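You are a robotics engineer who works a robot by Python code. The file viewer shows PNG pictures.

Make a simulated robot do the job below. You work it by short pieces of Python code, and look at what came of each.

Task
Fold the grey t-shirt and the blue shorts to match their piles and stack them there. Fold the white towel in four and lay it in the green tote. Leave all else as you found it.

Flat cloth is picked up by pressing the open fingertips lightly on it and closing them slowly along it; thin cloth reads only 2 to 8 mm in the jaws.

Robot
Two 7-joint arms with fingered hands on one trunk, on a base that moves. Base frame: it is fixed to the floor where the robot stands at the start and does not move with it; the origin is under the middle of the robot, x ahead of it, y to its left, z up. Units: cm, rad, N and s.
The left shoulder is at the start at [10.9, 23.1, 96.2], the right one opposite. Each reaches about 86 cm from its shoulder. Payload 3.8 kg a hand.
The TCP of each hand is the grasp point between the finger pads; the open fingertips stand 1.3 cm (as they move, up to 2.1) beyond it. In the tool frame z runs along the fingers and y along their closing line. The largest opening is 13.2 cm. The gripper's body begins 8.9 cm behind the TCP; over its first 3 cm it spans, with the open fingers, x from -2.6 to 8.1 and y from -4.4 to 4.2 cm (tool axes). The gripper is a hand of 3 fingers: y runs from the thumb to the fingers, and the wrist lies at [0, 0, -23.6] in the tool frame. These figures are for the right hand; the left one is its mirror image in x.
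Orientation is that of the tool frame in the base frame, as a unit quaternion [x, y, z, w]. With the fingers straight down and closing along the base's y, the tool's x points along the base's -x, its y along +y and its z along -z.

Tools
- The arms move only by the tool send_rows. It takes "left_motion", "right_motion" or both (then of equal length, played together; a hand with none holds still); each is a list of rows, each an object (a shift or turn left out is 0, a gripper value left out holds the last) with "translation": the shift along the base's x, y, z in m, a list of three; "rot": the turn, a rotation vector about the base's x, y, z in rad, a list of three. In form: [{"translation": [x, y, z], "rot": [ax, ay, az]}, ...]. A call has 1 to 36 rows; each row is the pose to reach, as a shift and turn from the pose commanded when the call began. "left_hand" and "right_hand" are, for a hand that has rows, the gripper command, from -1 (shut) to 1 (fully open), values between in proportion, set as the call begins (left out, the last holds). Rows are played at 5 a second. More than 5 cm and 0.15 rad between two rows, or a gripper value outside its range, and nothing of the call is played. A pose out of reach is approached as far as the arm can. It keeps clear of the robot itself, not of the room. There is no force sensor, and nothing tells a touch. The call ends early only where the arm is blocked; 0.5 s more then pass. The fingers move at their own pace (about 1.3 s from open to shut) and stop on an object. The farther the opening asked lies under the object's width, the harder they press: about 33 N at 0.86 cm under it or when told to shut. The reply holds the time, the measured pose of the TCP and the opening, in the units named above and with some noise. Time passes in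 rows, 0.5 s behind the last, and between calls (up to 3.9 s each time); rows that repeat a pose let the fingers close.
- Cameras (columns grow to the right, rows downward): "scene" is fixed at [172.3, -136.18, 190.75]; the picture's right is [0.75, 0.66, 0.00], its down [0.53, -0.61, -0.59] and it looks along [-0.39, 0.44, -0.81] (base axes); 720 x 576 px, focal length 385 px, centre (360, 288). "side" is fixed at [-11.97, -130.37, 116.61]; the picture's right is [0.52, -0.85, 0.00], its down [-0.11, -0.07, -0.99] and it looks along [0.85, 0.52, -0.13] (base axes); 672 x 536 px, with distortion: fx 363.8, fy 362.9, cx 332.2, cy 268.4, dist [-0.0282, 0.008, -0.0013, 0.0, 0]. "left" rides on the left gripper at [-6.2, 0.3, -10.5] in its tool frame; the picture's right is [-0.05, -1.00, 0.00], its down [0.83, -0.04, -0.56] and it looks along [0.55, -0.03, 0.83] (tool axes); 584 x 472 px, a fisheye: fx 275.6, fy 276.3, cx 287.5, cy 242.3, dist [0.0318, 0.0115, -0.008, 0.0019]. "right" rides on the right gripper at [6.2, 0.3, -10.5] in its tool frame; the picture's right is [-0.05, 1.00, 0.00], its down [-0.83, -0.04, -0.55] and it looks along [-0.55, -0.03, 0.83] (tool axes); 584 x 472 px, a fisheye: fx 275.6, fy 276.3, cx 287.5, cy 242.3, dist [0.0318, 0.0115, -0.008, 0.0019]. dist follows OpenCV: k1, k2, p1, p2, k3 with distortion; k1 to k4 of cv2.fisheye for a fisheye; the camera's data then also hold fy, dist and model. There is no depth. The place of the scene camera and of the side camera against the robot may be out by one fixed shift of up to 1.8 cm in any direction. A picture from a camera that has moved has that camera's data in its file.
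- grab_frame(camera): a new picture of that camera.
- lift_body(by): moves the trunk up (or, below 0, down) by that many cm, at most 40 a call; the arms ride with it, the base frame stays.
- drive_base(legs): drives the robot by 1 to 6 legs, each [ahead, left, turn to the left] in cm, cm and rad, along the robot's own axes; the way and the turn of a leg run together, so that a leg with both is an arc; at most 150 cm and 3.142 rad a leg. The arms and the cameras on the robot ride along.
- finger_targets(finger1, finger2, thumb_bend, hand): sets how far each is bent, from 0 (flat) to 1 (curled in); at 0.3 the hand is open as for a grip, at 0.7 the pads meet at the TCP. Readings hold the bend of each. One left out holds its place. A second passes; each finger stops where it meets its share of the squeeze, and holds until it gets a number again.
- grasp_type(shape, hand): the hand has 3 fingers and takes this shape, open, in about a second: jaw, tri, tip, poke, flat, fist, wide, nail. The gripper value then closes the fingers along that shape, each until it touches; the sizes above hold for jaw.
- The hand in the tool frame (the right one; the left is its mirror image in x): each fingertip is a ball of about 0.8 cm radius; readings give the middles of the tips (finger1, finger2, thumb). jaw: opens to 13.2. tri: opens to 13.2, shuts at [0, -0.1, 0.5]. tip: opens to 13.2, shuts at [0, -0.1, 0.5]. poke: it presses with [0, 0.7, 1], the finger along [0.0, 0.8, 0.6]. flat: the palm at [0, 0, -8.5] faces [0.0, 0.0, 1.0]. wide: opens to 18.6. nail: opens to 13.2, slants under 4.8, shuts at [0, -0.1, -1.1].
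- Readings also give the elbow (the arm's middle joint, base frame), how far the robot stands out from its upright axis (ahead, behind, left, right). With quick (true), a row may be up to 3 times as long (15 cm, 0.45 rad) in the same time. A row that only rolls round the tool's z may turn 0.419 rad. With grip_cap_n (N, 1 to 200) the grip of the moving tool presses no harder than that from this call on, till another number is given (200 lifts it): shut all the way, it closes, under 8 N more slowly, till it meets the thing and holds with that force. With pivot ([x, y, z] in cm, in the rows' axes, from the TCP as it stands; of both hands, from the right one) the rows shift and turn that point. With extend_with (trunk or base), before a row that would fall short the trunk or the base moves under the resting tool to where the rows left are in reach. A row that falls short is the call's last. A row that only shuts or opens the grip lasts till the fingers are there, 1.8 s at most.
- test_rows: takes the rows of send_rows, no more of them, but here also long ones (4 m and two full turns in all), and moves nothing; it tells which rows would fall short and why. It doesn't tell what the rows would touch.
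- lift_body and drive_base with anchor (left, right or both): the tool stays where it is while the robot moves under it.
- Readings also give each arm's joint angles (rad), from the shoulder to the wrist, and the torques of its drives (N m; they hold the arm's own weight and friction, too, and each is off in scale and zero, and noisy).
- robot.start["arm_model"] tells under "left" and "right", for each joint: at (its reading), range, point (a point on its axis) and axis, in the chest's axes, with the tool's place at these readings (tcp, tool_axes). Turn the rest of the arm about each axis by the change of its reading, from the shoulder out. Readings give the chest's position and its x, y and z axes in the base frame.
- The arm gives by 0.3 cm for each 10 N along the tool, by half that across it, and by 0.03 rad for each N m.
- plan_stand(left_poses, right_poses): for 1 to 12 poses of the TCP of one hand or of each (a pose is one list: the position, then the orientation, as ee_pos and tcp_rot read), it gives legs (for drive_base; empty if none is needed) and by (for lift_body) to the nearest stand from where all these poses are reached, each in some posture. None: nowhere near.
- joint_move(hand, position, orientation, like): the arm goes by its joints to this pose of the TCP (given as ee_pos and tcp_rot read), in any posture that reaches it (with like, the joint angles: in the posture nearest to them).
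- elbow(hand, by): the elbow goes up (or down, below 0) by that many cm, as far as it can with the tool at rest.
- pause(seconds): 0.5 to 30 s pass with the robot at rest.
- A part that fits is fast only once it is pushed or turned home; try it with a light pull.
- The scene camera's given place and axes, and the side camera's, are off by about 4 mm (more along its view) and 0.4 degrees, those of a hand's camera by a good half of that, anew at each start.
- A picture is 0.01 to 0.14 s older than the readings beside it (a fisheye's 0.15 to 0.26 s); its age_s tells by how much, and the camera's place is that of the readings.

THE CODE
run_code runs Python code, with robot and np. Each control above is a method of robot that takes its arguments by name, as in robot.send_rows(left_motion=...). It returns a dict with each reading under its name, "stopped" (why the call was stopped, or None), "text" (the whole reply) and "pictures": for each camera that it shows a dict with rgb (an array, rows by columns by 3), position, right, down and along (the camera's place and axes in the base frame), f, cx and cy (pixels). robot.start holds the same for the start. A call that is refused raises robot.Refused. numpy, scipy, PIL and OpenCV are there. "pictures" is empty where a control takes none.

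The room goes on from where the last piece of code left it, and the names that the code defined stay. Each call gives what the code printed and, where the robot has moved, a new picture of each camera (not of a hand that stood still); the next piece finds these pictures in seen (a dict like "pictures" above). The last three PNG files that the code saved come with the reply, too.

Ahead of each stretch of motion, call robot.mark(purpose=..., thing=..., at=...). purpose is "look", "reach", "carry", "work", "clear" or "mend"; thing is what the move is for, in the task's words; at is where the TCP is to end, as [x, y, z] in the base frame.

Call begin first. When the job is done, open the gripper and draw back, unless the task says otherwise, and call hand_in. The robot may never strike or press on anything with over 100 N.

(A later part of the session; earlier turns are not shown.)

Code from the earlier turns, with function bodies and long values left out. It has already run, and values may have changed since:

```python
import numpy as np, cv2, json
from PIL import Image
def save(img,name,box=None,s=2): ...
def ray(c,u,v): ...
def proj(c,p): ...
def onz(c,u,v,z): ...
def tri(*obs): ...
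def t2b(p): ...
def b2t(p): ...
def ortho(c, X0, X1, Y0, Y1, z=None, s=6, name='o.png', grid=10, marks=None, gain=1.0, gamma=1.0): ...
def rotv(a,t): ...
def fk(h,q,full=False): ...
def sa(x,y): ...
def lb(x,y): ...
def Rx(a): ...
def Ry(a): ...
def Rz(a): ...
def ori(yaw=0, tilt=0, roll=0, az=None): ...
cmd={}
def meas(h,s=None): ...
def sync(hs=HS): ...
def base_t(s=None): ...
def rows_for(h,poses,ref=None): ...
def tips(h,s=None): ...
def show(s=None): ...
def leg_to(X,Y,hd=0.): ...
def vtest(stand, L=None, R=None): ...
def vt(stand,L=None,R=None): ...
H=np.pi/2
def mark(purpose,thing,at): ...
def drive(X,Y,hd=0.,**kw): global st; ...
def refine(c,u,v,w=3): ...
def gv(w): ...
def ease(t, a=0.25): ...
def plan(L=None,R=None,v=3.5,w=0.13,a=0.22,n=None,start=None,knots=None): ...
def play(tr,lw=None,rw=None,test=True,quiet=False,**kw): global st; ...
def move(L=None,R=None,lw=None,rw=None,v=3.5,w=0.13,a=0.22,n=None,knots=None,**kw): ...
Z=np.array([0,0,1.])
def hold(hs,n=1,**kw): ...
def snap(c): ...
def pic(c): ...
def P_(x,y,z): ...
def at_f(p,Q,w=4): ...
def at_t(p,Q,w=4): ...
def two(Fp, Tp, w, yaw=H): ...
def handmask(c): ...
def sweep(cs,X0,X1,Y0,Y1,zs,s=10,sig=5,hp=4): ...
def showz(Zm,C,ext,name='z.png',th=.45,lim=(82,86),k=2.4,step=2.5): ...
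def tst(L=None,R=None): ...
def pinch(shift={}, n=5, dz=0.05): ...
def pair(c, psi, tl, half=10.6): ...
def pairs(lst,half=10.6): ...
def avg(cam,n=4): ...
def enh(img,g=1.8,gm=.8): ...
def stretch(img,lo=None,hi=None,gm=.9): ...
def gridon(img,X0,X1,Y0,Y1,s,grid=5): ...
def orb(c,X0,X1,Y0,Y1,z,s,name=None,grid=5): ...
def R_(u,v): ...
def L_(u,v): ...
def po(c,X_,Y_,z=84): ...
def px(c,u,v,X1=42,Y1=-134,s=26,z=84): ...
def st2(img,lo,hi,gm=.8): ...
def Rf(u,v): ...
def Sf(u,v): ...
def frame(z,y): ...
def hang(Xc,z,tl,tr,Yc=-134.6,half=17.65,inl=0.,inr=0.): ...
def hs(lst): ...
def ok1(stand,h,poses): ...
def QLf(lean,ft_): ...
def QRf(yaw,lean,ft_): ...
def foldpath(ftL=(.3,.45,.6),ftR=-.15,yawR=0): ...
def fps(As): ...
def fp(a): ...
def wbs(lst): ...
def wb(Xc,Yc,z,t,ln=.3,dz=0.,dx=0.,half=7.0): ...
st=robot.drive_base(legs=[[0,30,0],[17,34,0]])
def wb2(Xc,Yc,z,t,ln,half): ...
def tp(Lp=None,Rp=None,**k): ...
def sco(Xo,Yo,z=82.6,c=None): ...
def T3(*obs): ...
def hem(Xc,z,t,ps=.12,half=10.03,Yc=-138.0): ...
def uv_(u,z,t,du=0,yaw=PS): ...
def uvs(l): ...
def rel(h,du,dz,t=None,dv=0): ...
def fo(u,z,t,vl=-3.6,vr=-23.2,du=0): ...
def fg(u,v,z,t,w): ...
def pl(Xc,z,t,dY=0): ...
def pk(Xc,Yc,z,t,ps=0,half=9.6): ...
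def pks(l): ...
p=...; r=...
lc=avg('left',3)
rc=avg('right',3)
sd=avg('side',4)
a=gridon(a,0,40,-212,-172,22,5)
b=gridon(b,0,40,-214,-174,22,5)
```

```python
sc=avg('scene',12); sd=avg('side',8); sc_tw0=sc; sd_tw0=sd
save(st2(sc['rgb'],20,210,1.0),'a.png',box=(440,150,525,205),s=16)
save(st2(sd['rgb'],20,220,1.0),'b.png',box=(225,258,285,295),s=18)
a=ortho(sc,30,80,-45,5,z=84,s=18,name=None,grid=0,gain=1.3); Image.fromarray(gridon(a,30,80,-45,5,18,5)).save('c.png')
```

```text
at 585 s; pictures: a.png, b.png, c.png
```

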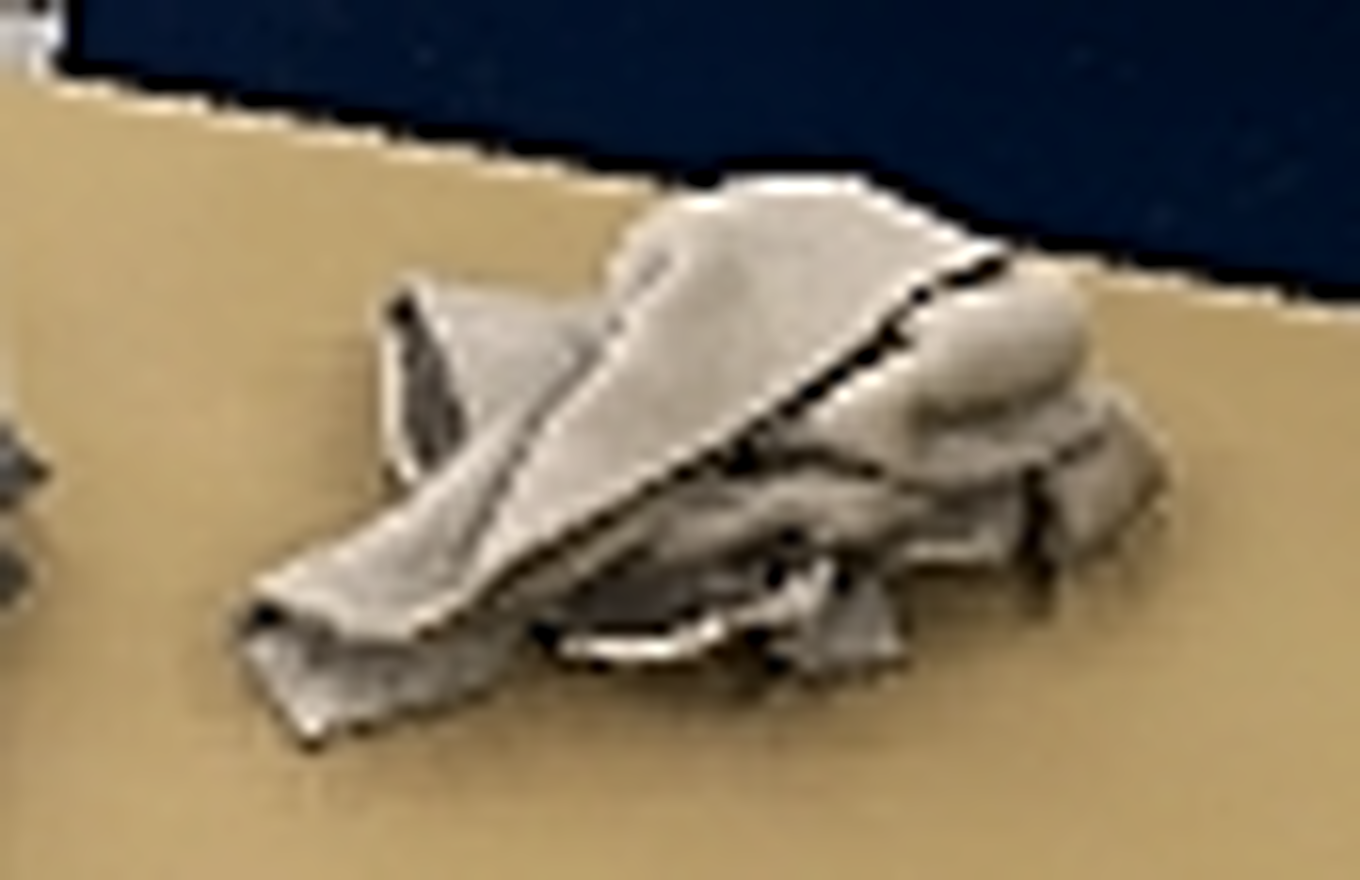

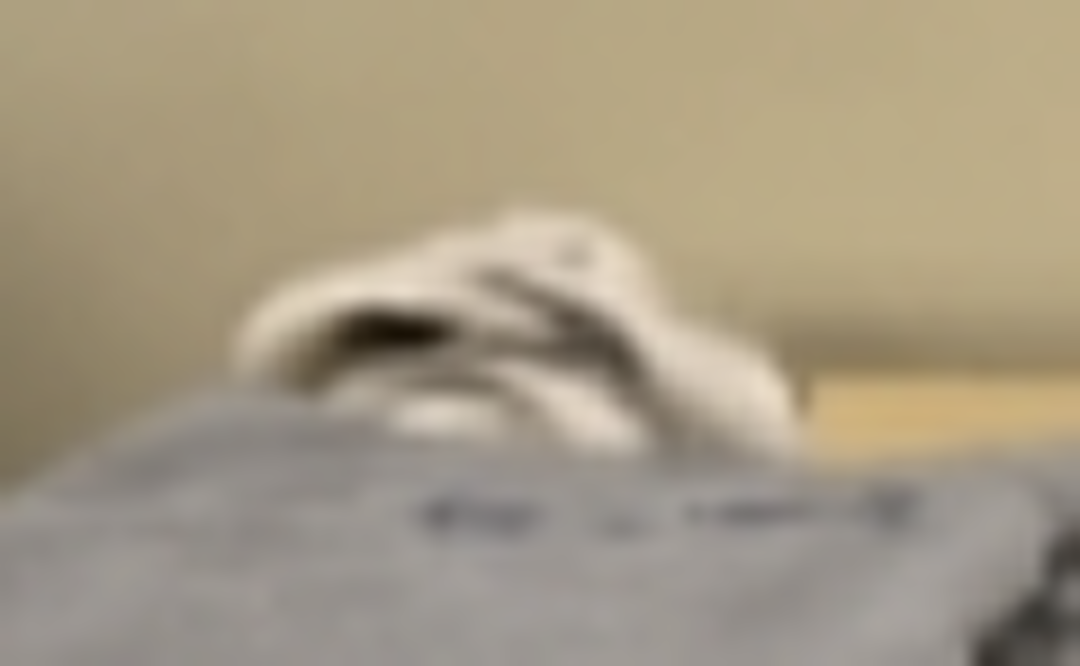

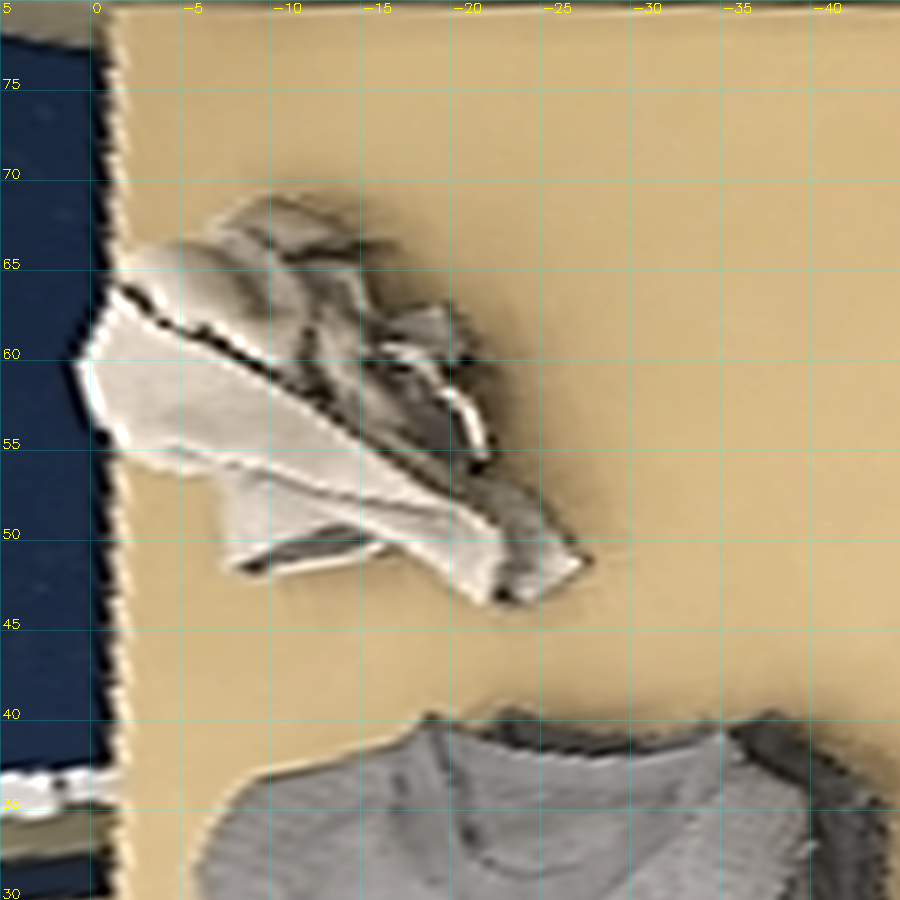

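```python
print(vt((-18,-49,0),L=[(P_(46,-28,98),ori(H,.35,az=0)),(P_(48.5,-26,83.6),ori(H,.25,az=0)),(P_(48.5,-26,83.6),ori(0,.25,az=0))]))
mark('reach','white towel',(48.5,-26.5,84))
drive(-18,-49)
move(L=[(P_(38,-32,103),ori(H,.2,az=0)),(P_(48,-28,97),ori(H,.3,az=0))],lw=4)
lc=avg('left',4); sc=avg('scene',6); lc_tw1=lc
save(st2(lc['rgb'],20,220,1.0),'a.png',box=(150,0,584,300),s=4)
```

```text
every row is in reach
t 598.0 stopped None base [-17.27 -49.43  -0.01] chest z 116.78
  left p [ 25.95 -42.25 104.14] err [0. 0. 0.] rerr 0.000 w 4.05 tipz [103.62 103.59 103.71] 
     q [ 1.79  0.87 -1.16  1.8  -1.38  1.69  1.35] tau [15.5   4.29  6.72 -1.19 -0.03  0.07 -0.11] elb [ 16.96 -13.95 123.67]
  right p [ 25.87 -61.35 103.95] err [0. 0. 0.] rerr 0.000 w 4.07 tipz [103.47 103.53 103.62] 
     q [ 1.66  0.93 -1.01  1.85  1.71 -1.78 -1.84] tau [12.95  4.86  7.69  0.92 -0.18  0.05 -0.06] elb [ 15.21 -88.5  120.95]
t 600.6 stopped None base [-17.27 -49.42  -0.01] chest z 116.78
  left p [ 47.91 -27.89  97.06] err [-0.09  0.11  0.06] rerr 0.003 w 4.05 tipz [95.75 95.74 97.51] 
     q [ 1.62  0.91 -1.21  1.23 -1.74  1.37  0.69] tau [17.12  6.4   6.28  0.02 -0.32 -0.28 -0.08] elb [ 16.03 -11.53 118.67]
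  right p [ 25.88 -61.3  103.97] err [0.01 0.05 0.02] rerr 0.002 w 4.07 tipz [103.48 103.55 103.64] 
     q [ 1.66  0.93 -1.01  1.85  1.71 -1.78 -1.84] tau [12.8   4.7   7.54  0.95 -0.15  0.   -0.05] elb [ 15.21 -88.5  120.95]
at 601 s; pictures: scene, right, left, side, a.png
```

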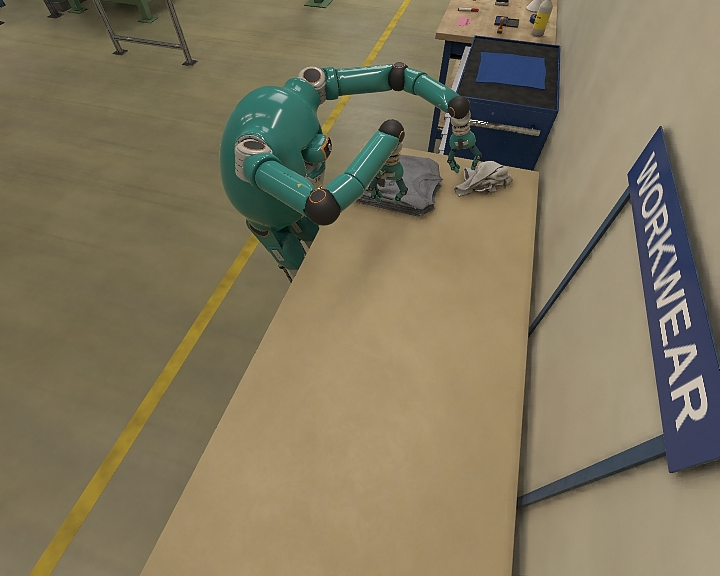

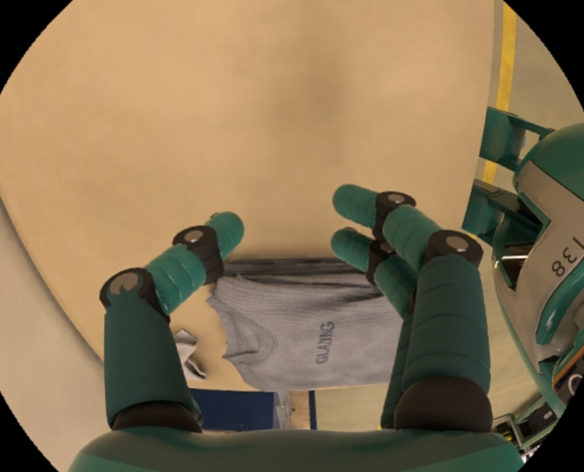

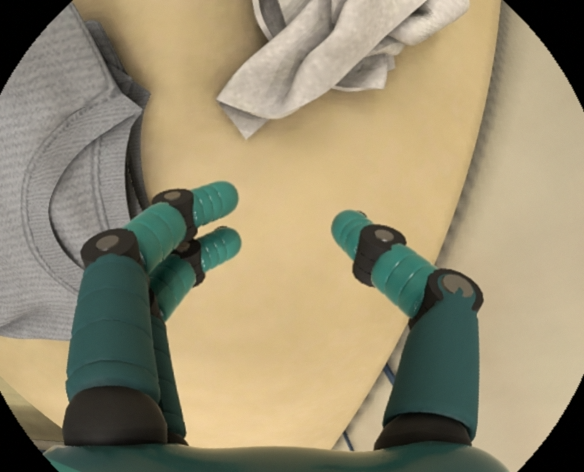

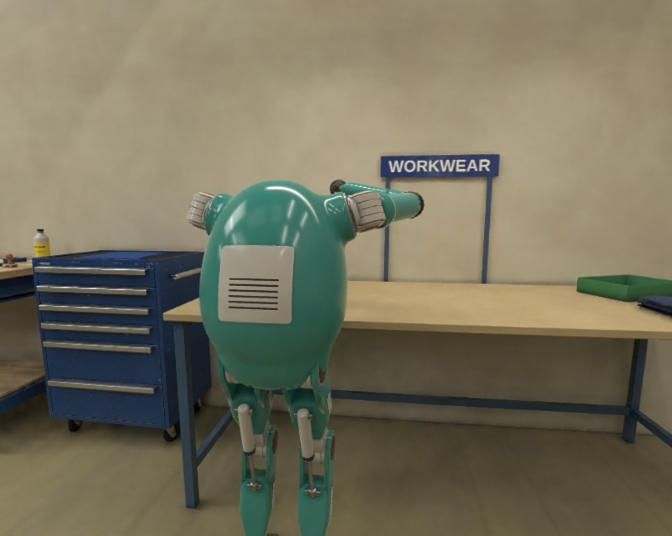

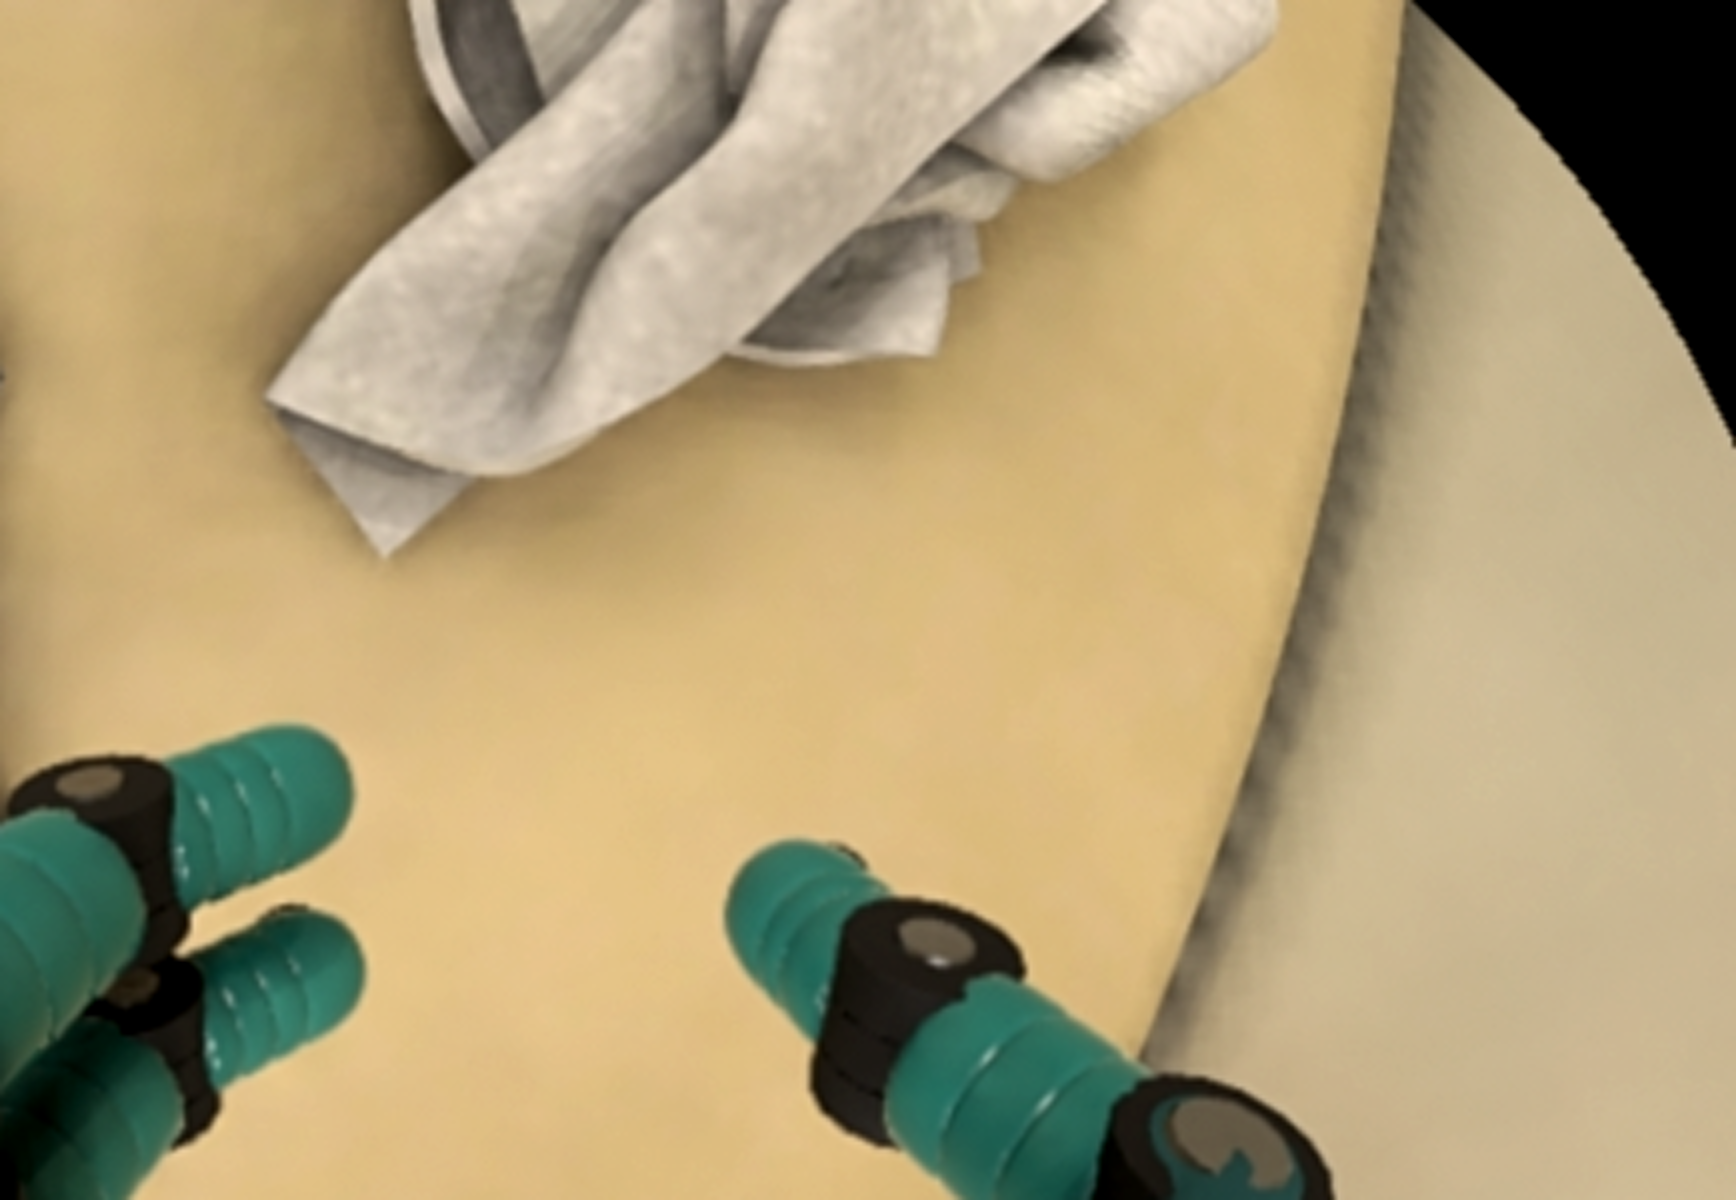

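```python
def scp(x,y): return (sc_tw0,440+x/16-.5+.03,150+y/16-.5+.03)
def lp(x,y): return (lc,150+x/4-.4,y/4-.4)
print('corner',T3(scp(310,745),lp(386,557)))
print('fold pt',T3(scp(240,625),lp(266,400)))
print('upper edge',T3(scp(400,640),lp(500,476)))
print('corner2',T3(scp(725,630),lp(936,356)))
print('corner3',T3(scp(905,660),lp(980,273)))
a=ortho(lc,38,66,-36,-10,z=82.8,s=34,name=None,grid=0,gain=1.1); Image.fromarray(gridon(a,38,66,-36,-10,34,2)).save('c.png')
```

```text
corner (array([ 48.6 , -26.75,  83.22]), array([0.25, 0.25]))
fold pt (array([ 46.1 , -23.22,  83.77]), array([0.25, 0.25]))
upper edge (array([ 50.32, -24.7 ,  85.44]), array([0.08, 0.08]))
corner2 (array([ 58.84, -21.77,  85.99]), array([0.65, 0.65]))
corner3 (array([ 62.97, -19.15,  83.28]), array([0.37, 0.37]))
at 601 s; pictures: c.png
```

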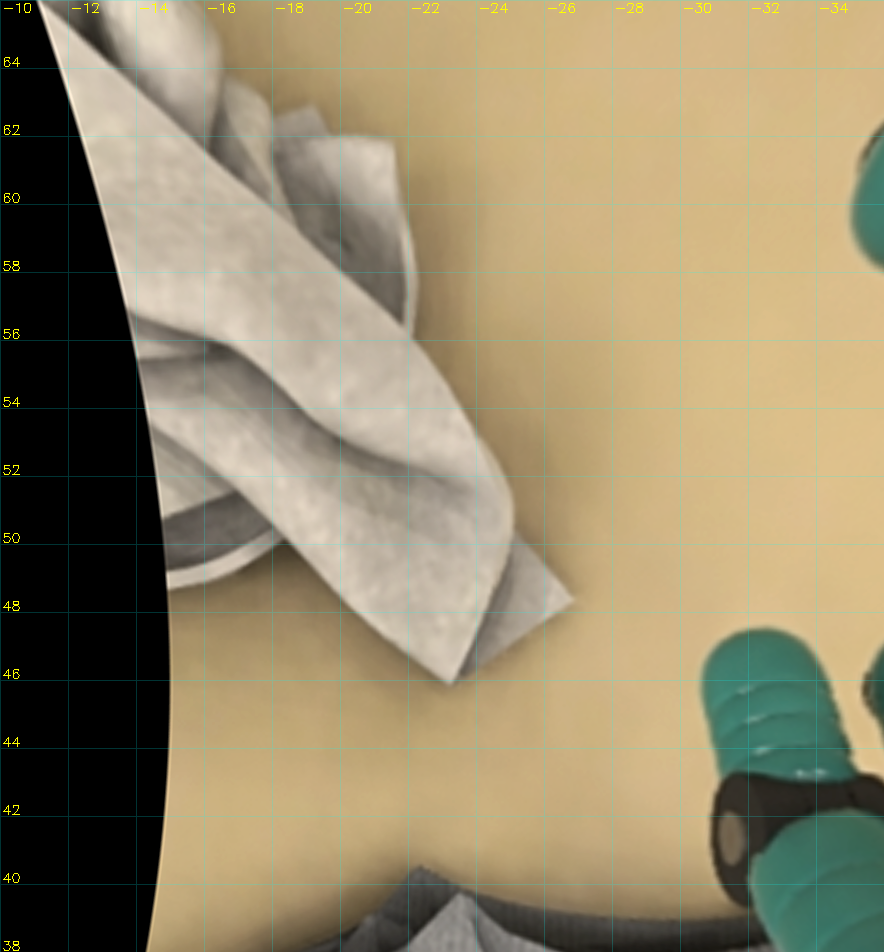

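```python
yw=2.19
for t,az in ((0.05,0),(.1,0),(.15,0),(.1,yw-np.pi),(.15,yw-np.pi),(.2,yw-np.pi),(.15,-.5)):
    Q=ori(yw,t,az=az); g=at_t((49.3,-24.2,83.25),Q,2.5)
    f=g[0]+np.array([[1.2,2.1,.5],[-1.2,2.1,.5]])@Q.T
    print(t,round(az,2),g[0],f[:,2],tst(L=[g])[:110])
print(st['text'][-900:])
```

```text
0.05 0 [ 47.53 -25.45  83.59] [83.04 82.97] every row is in reach
0.1 0 [ 47.51 -25.45  83.5 ] [82.9  82.77] every row is in reach
0.15 0 [ 47.5  -25.45  83.41] [82.77 82.56] every row is in reach
0.1 -0.95 [ 47.52 -25.41  83.68] [83.3  83.06] every row is in reach
0.15 -0.95 [ 47.51 -25.4   83.68] [83.36 83.  ] every row is in reach
0.2 -0.95 [ 47.5  -25.38  83.67] [83.42 82.94] every row is in reach
0.15 -0.5 [ 47.5  -25.42  83.53] [83.06 82.74] every row is in reach
, 0.43]]
left_joint angles: [1.616, 0.906, -1.208, 1.232, -1.744, 1.368, 0.691]
left_joint torques: [17.12, 6.4, 6.28, 0.02, -0.32, -0.28, -0.08]
left_elbow: [84.82, -14.39, 118.67]
right_ee_pos: [113.9, -55.96, 103.97]
right_tcp_rot: [0.836, -0.548, 0.0, -0.001]
right_width: 4.07
right_shape: jaw
right_bend: [0.58, 0.58, 0.58]
right_fingertips: [[1.19, 2.75, 0.48], [-1.15, 2.75, 0.42], [0.06, -2.94, 0.33]]
right_joint angles: [1.663, 0.934, -1.014, 1.855, 1.709, -1.782, -1.845]
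right_joint torques: [12.8, 4.7, 7.54, 0.95, -0.15, 0.0, -0.05]
right_elbow: [115.1, -85.16, 120.95]
left joints allow a turn about the tool's z of: [3.665, -2.269]
trunk travel left (down, up): [-46.2, 1.9]
robot x, y, heading: [69.62, -62.49, 0.402]
stands out: [70.6, 28.0, 45.0, 45.3]
chest position: [69.49, -62.66, 116.78]
chest axes: [[0.8973, 0.387, -0.2124], [-0.396, 0.9182, 0.0], [0.1951, 0.0841, 0.9772]]
at 601 s; pictures: scene, side
```

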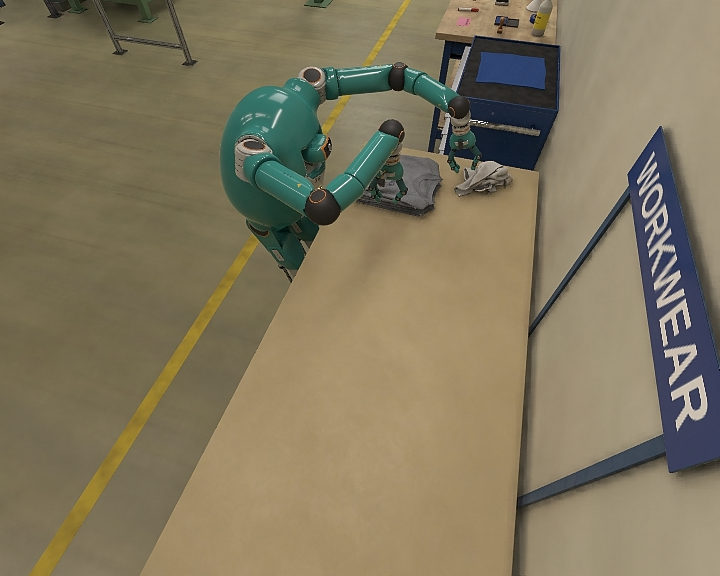

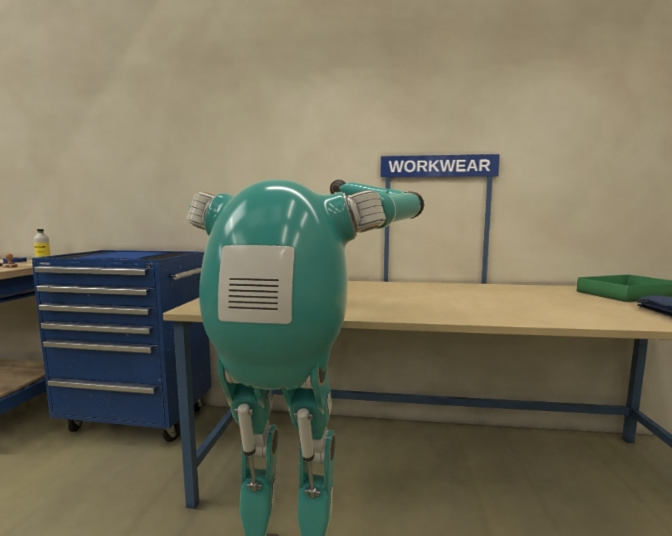

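```python
Qg=ori(2.19,.05,az=0); g=at_t((49.3,-24.2,83.2),Qg,2.6)
move(L=[(g[0]+P_(-.8,-1.9,5),ori(2.1,.1,az=0)),(g[0]+P_(-.6,-1.3,1.7),Qg),g],lw=2.6,v=2.0,w=.12)
print(tips('left'))
save(st2(pic('left')['rgb'],20,220,1.0),'a.png',box=(150,60,450,330),s=4)
```

```text
t 602.9 stopped None base [-17.27 -49.42  -0.01] chest z 116.79
  left p [ 47.58 -25.39  83.71] err [0.09 0.09 0.17] rerr 0.005 w 2.62 tipz [83.13 83.11 83.39] 
     q [ 1.49  0.65 -1.23  0.72 -1.67  1.37  0.99] tau [17.64  6.5   3.63  0.26 -0.2  -0.06 -0.06] elb [ 18.09 -17.49 112.18]
  right p [ 25.86 -61.3  103.98] err [-0.01  0.05  0.03] rerr 0.002 w 4.07 tipz [103.49 103.56 103.65] 
     q [ 1.66  0.93 -1.01  1.85  1.71 -1.78 -1.84] tau [12.86  4.59  7.56  0.8  -0.14  0.07 -0.14] elb [ 15.21 -88.5  120.95]
[[ 45.33 -25.56  83.13]
 [ 46.59 -27.52  83.11]
 [ 49.41 -24.08  83.39]]
at 603 s; pictures: scene, left, side, a.png
```

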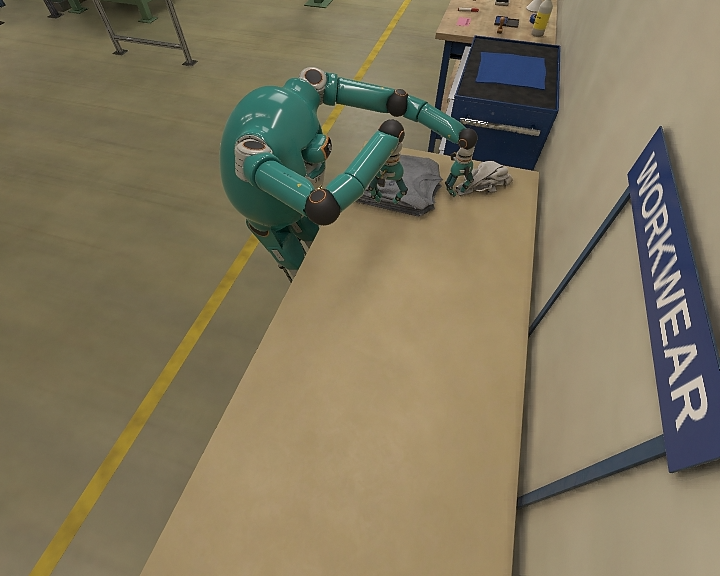

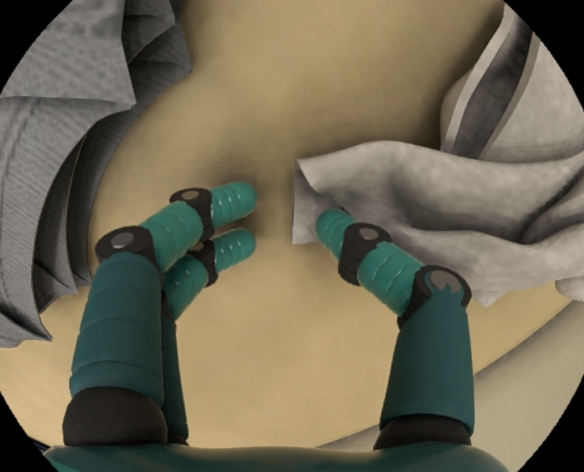

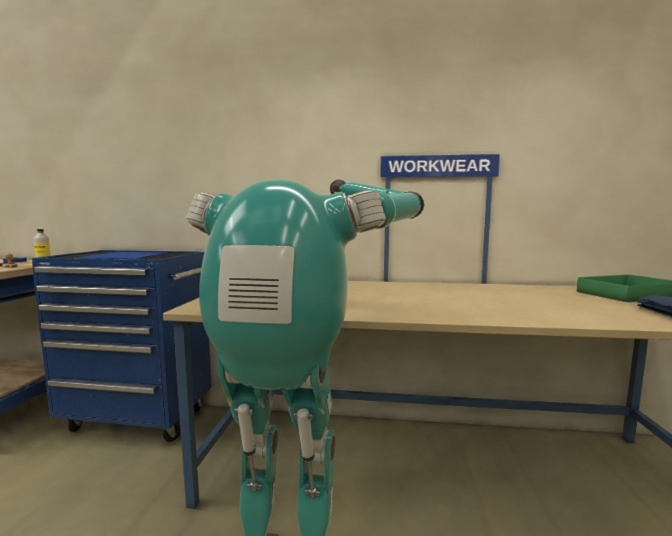

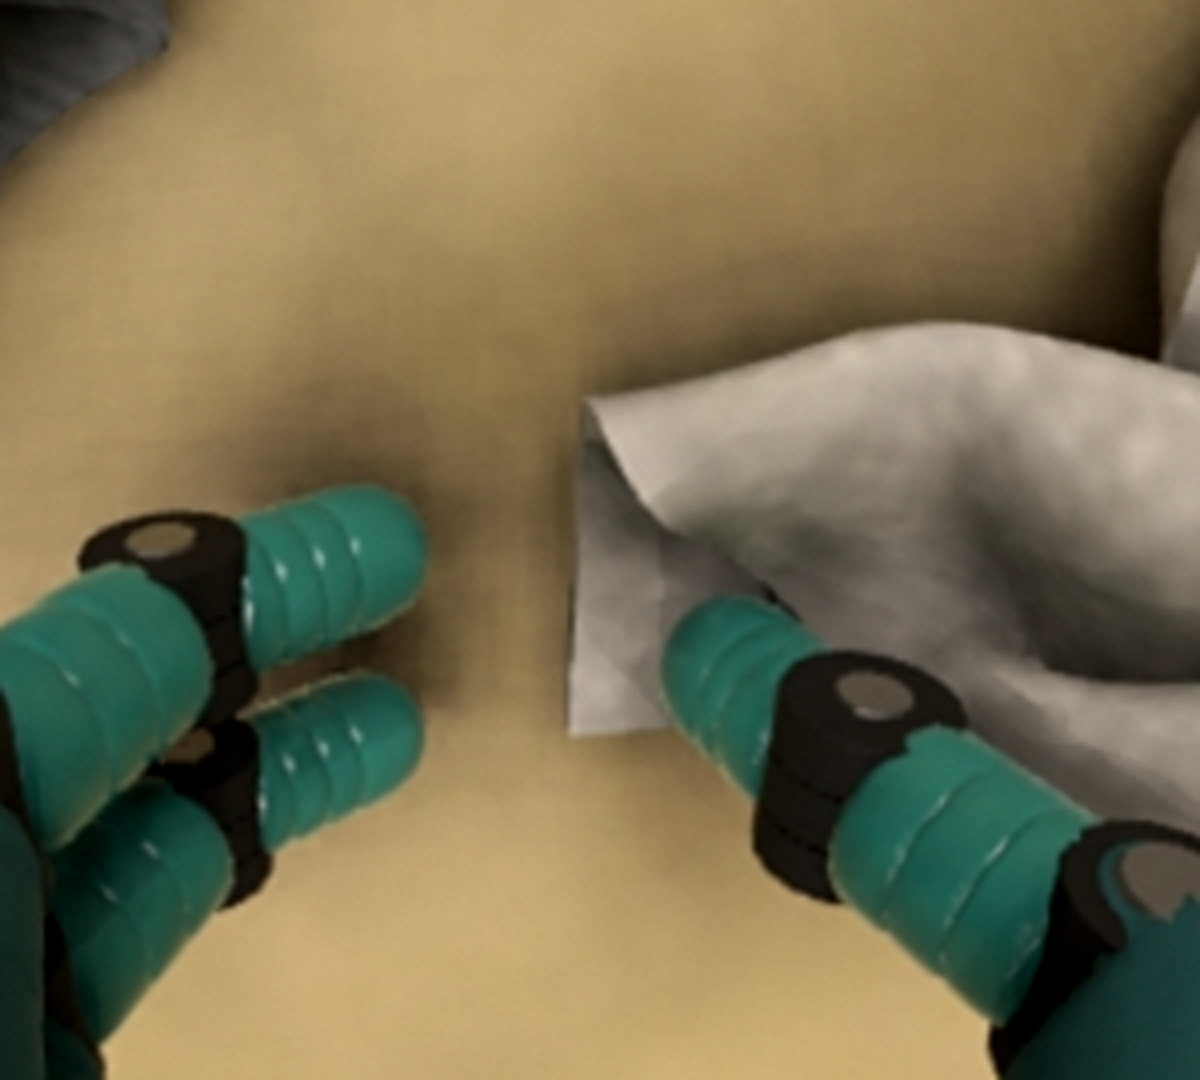

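```python
Qg2=ori(2.19,.07,az=0)
p0=cmd['left'][0]
tr={'left':[(p0+P_(1.0,.72,0)*f+Z*-.17*min(1,3*f),Qg2 if f>.4 else cmd['left'][1]) for f in (.15,.45,.75,1)]}
print(tst(L=tr['left']))
mark('work','white towel',(50,-27,140))
play(tr,quiet=True,grip_cap_n=7,lw=0)
print(st['left_width'])
hold(['left'],1,grip_cap_n=25,lw=0,quiet=True)
move(L=[(P_(49,-25,88),ori(2.15,.15,az=0)),(P_(51,-25,96),ori(2.0,.35,az=0))],v=2.5)
save(st2(pic('left')['rgb'],20,220,1.0),'a.png',box=(150,60,450,330),s=4)
```

```text
every row is in reach
0.0
t 607.0 stopped None base [-17.26 -49.43  -0.01] chest z 116.7
  left p [ 50.96 -24.91  96.03] err [-0.04  0.09  0.03] rerr 0.004 w 0.0 tipz [95.75 95.97 95.9 ] 
     q [ 1.59  0.89 -1.2   1.11 -1.77  1.29  1.02] tau [18.44  6.52  6.09  0.16 -0.19 -0.15 -0.03] elb [ 16.06 -11.8  118.08]
  right p [ 25.89 -61.31 103.94] err [ 0.02  0.04 -0.01] rerr 0.002 w 4.07 tipz [103.46 103.52 103.61] 
     q [ 1.66  0.93 -1.01  1.85  1.71 -1.78 -1.84] tau [13.9   4.75  7.61  1.22 -0.16  0.   -0.04] elb [ 15.21 -88.5  120.95]
at 607 s; pictures: scene, left, side, a.png
```

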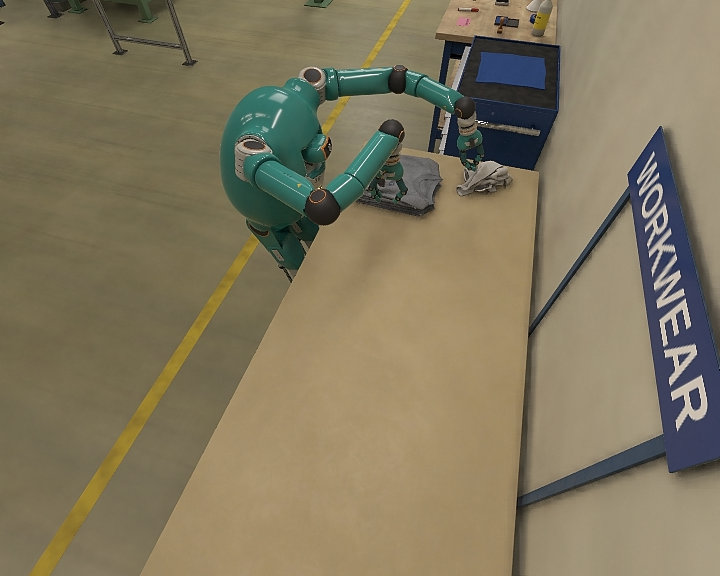

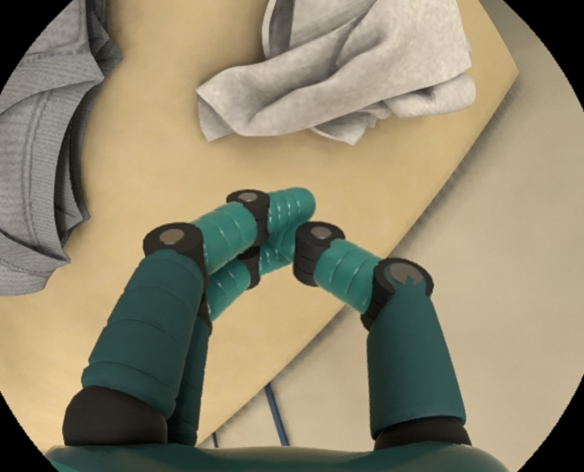

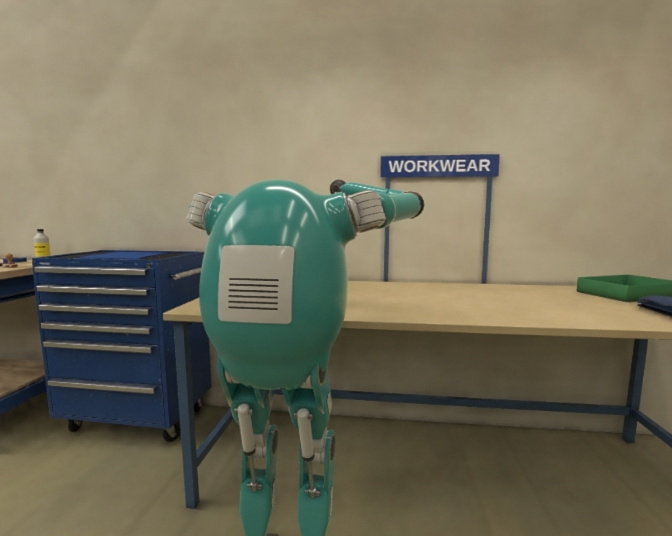

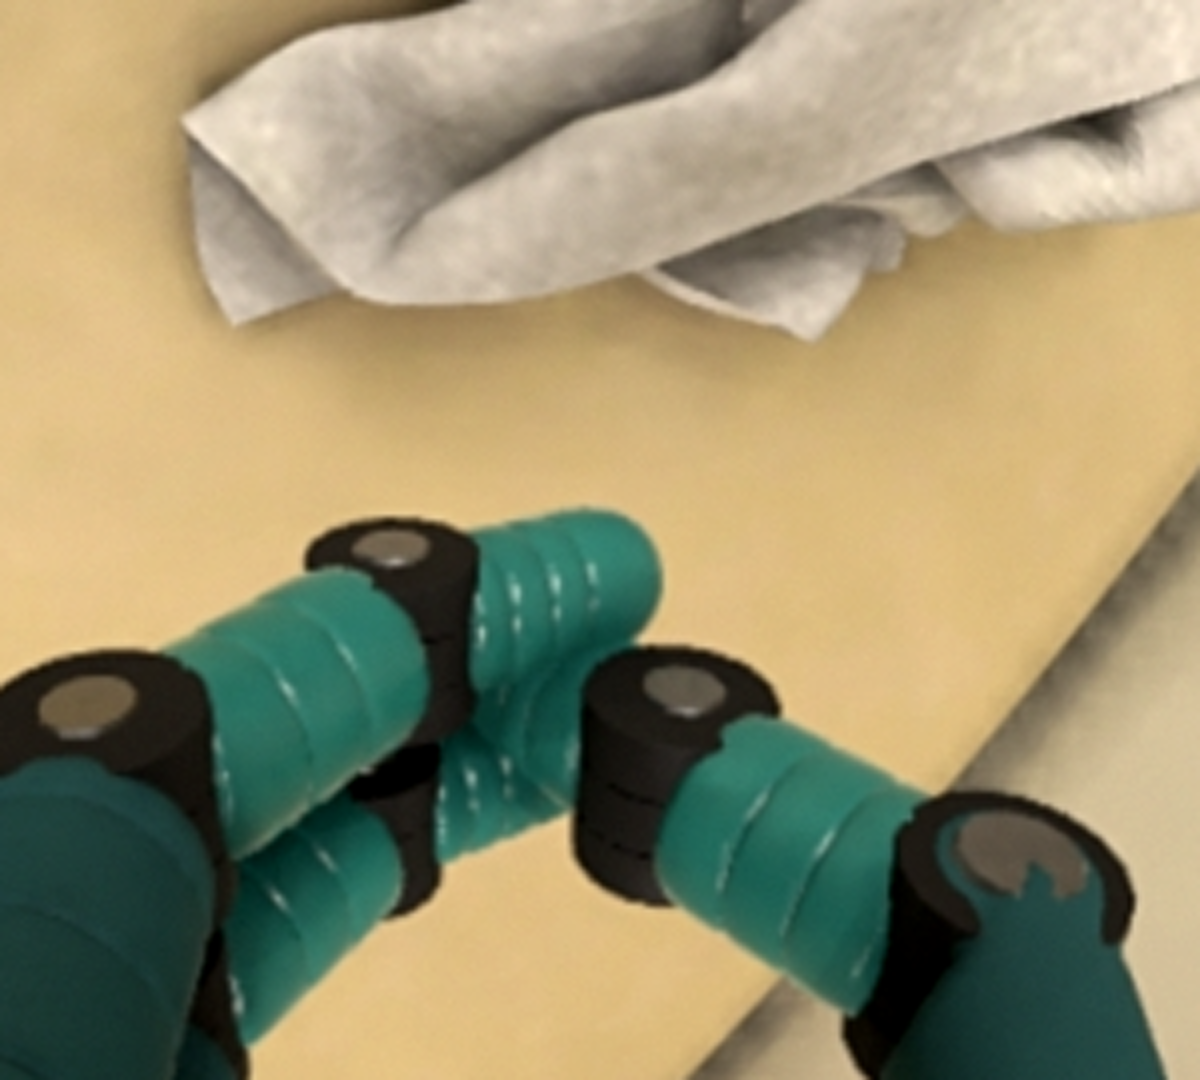

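```python
lc=avg('left',4); lc_tw2=lc; sc=avg('scene',6)
a=ortho(lc,40,72,-34,-4,z=82.8,s=30,name=None,grid=0,gain=1.1); a=gridon(a,40,72,-34,-4,30,2)
b=ortho(lc,40,72,-34,-4,z=86,s=30,name=None,grid=0,gain=1.1); b=gridon(b,40,72,-34,-4,30,2)
Image.fromarray(np.hstack([a,b])).save('c.png')
print('corner2',T3((lc_tw1,150+936/4-.4,356/4-.4),(lc,150+815/4-.4,60+340/4-.4)))
save(st2(lc['rgb'],20,220,1.0),'a.png',box=(180,0,500,170),s=5)
```

```text
corner2 (array([ 59.88, -21.61,  85.32]), array([0.17, 0.17]))
at 611 s; pictures: c.png, a.png
```

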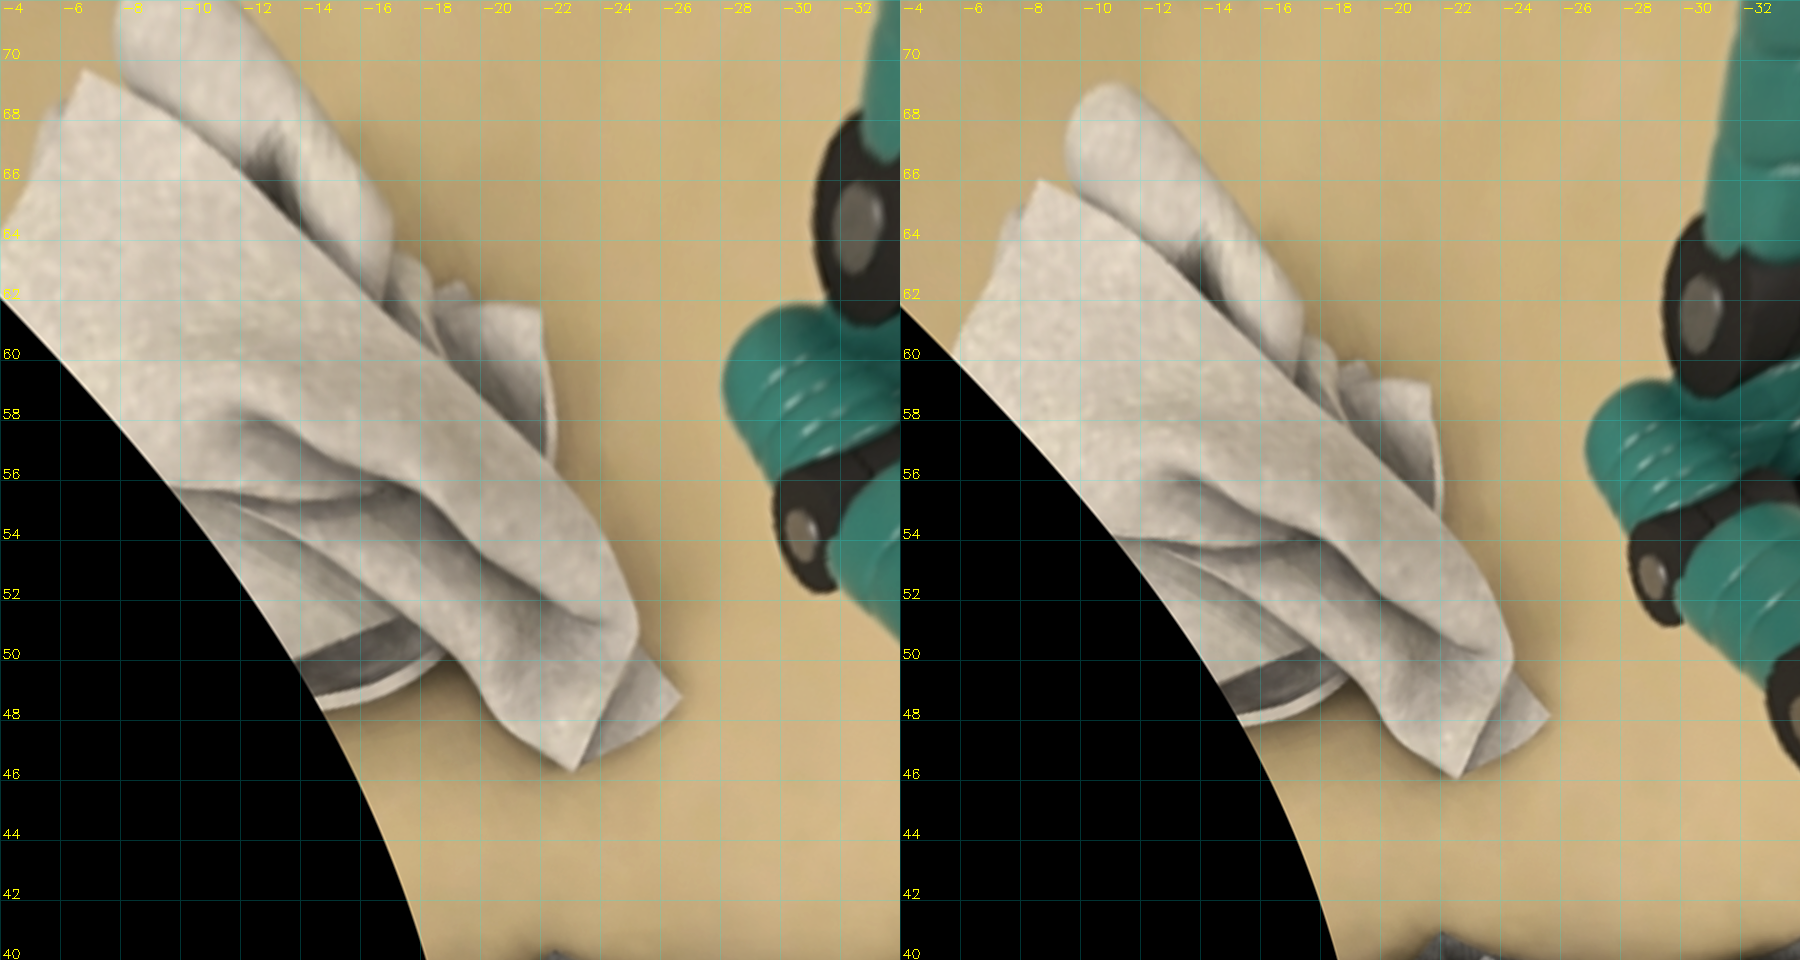

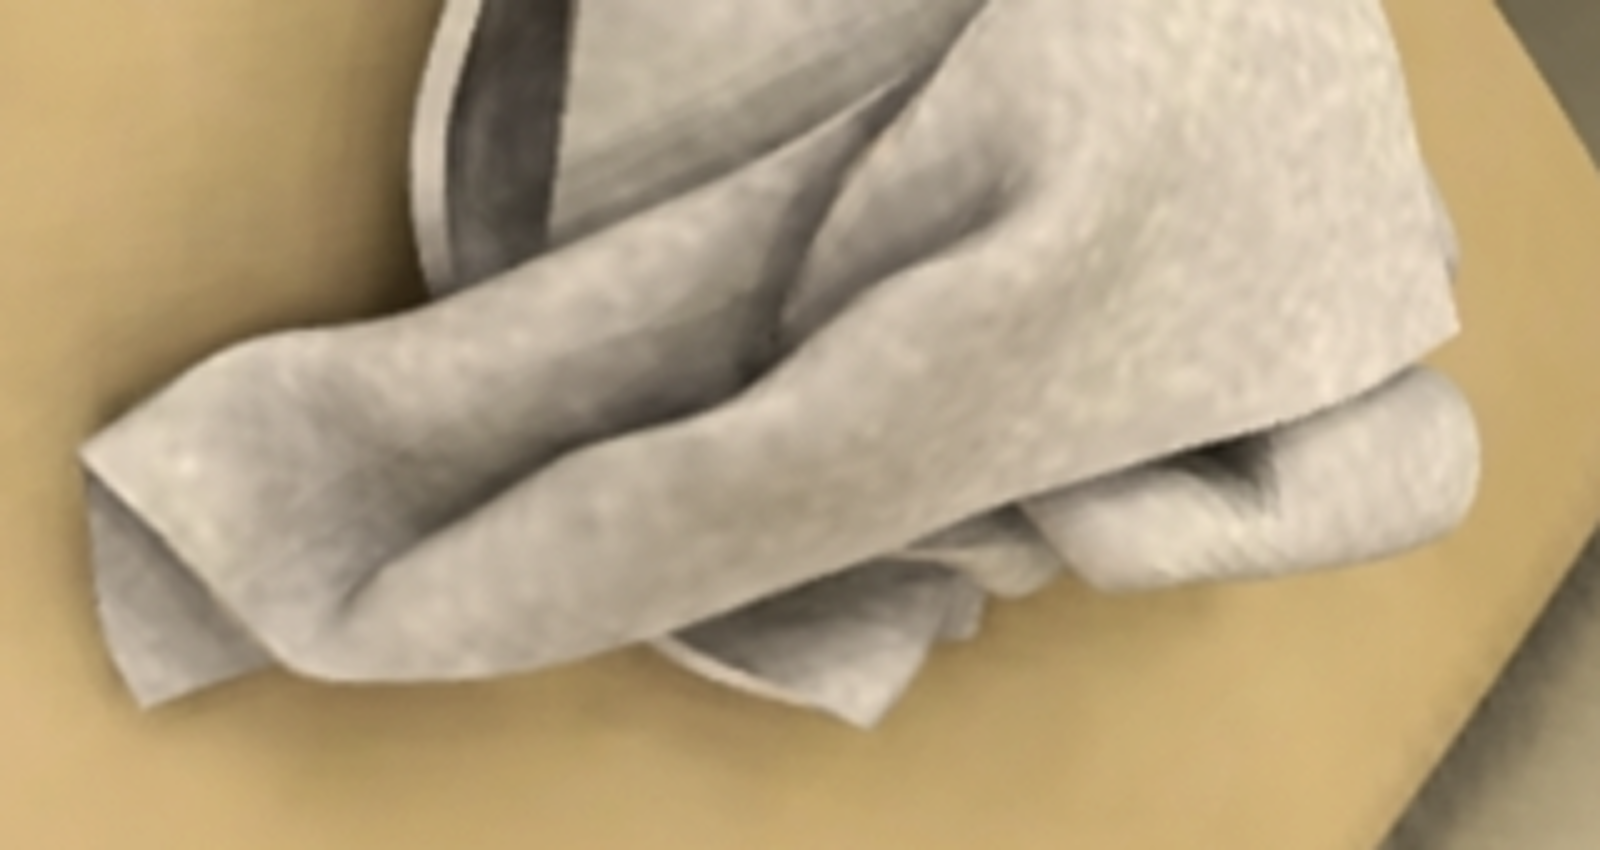

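```python
yw=2.17
Qg=ori(yw,.14,az=-.6); g=at_t((50.8,-22.9,83.25),Qg,3.6)
print(g[0]+np.array([[1.2,2.65,.5],[-1.2,2.65,.5]])@Qg.T)
Qc=ori(yw,.17,az=-.5); gc=at_t((50.6,-23.05,83.25),Qc,0)
print(gc[0]+np.array([[1.2,.85,.5],[-1.2,.85,.5]])@Qc.T)
Lp=[(g[0]+P_(-2.1,-2.4,4),Qg),(g[0]+P_(-1.7,-1.6,.8),Qg),(g[0]+P_(-.3,-.25,.45),Qg),g]
print(tst(L=Lp+[gc]))
mark('mend','white towel',g[0])
move(L=Lp,lw=3.6,v=1.6,knots=[4,2.2,2,1])
print(tips('left'))
save(st2(pic('left')['rgb'],20,220,1.0),'a.png',box=(150,60,450,330),s=4)
```

```text
[[ 47.07 -26.92  83.07]
 [ 45.74 -24.95  82.75]]
[[ 49.84 -25.03  83.23]
 [ 48.51 -23.06  82.87]]
every row is in reach
t 615.7 stopped None base [-17.27 -49.42  -0.01] chest z 116.72
  left p [ 48.54 -24.5   83.81] err [ 0.01 -0.11  0.27] rerr 0.003 w 3.64 tipz [83.08 83.36 83.59] 
     q [ 1.46  0.71 -1.19  0.76 -1.64  1.29  0.93] tau [16.54  6.1   3.59 -0.35 -0.27 -0.09 -0.18] elb [ 16.96 -15.27 111.76]
  right p [ 25.83 -61.33 103.97] err [-0.05  0.02  0.02] rerr 0.002 w 4.07 tipz [103.48 103.55 103.65] 
     q [ 1.66  0.93 -1.01  1.85  1.71 -1.78 -1.84] tau [13.13  3.62  7.43  0.82 -0.18  0.04 -0.08] elb [ 15.21 -88.5  120.95]
[[ 45.76 -24.93  83.08]
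 [ 47.15 -27.01  83.36]
 [ 50.76 -22.9   83.59]]
at 616 s; pictures: scene, left, side, a.png
```

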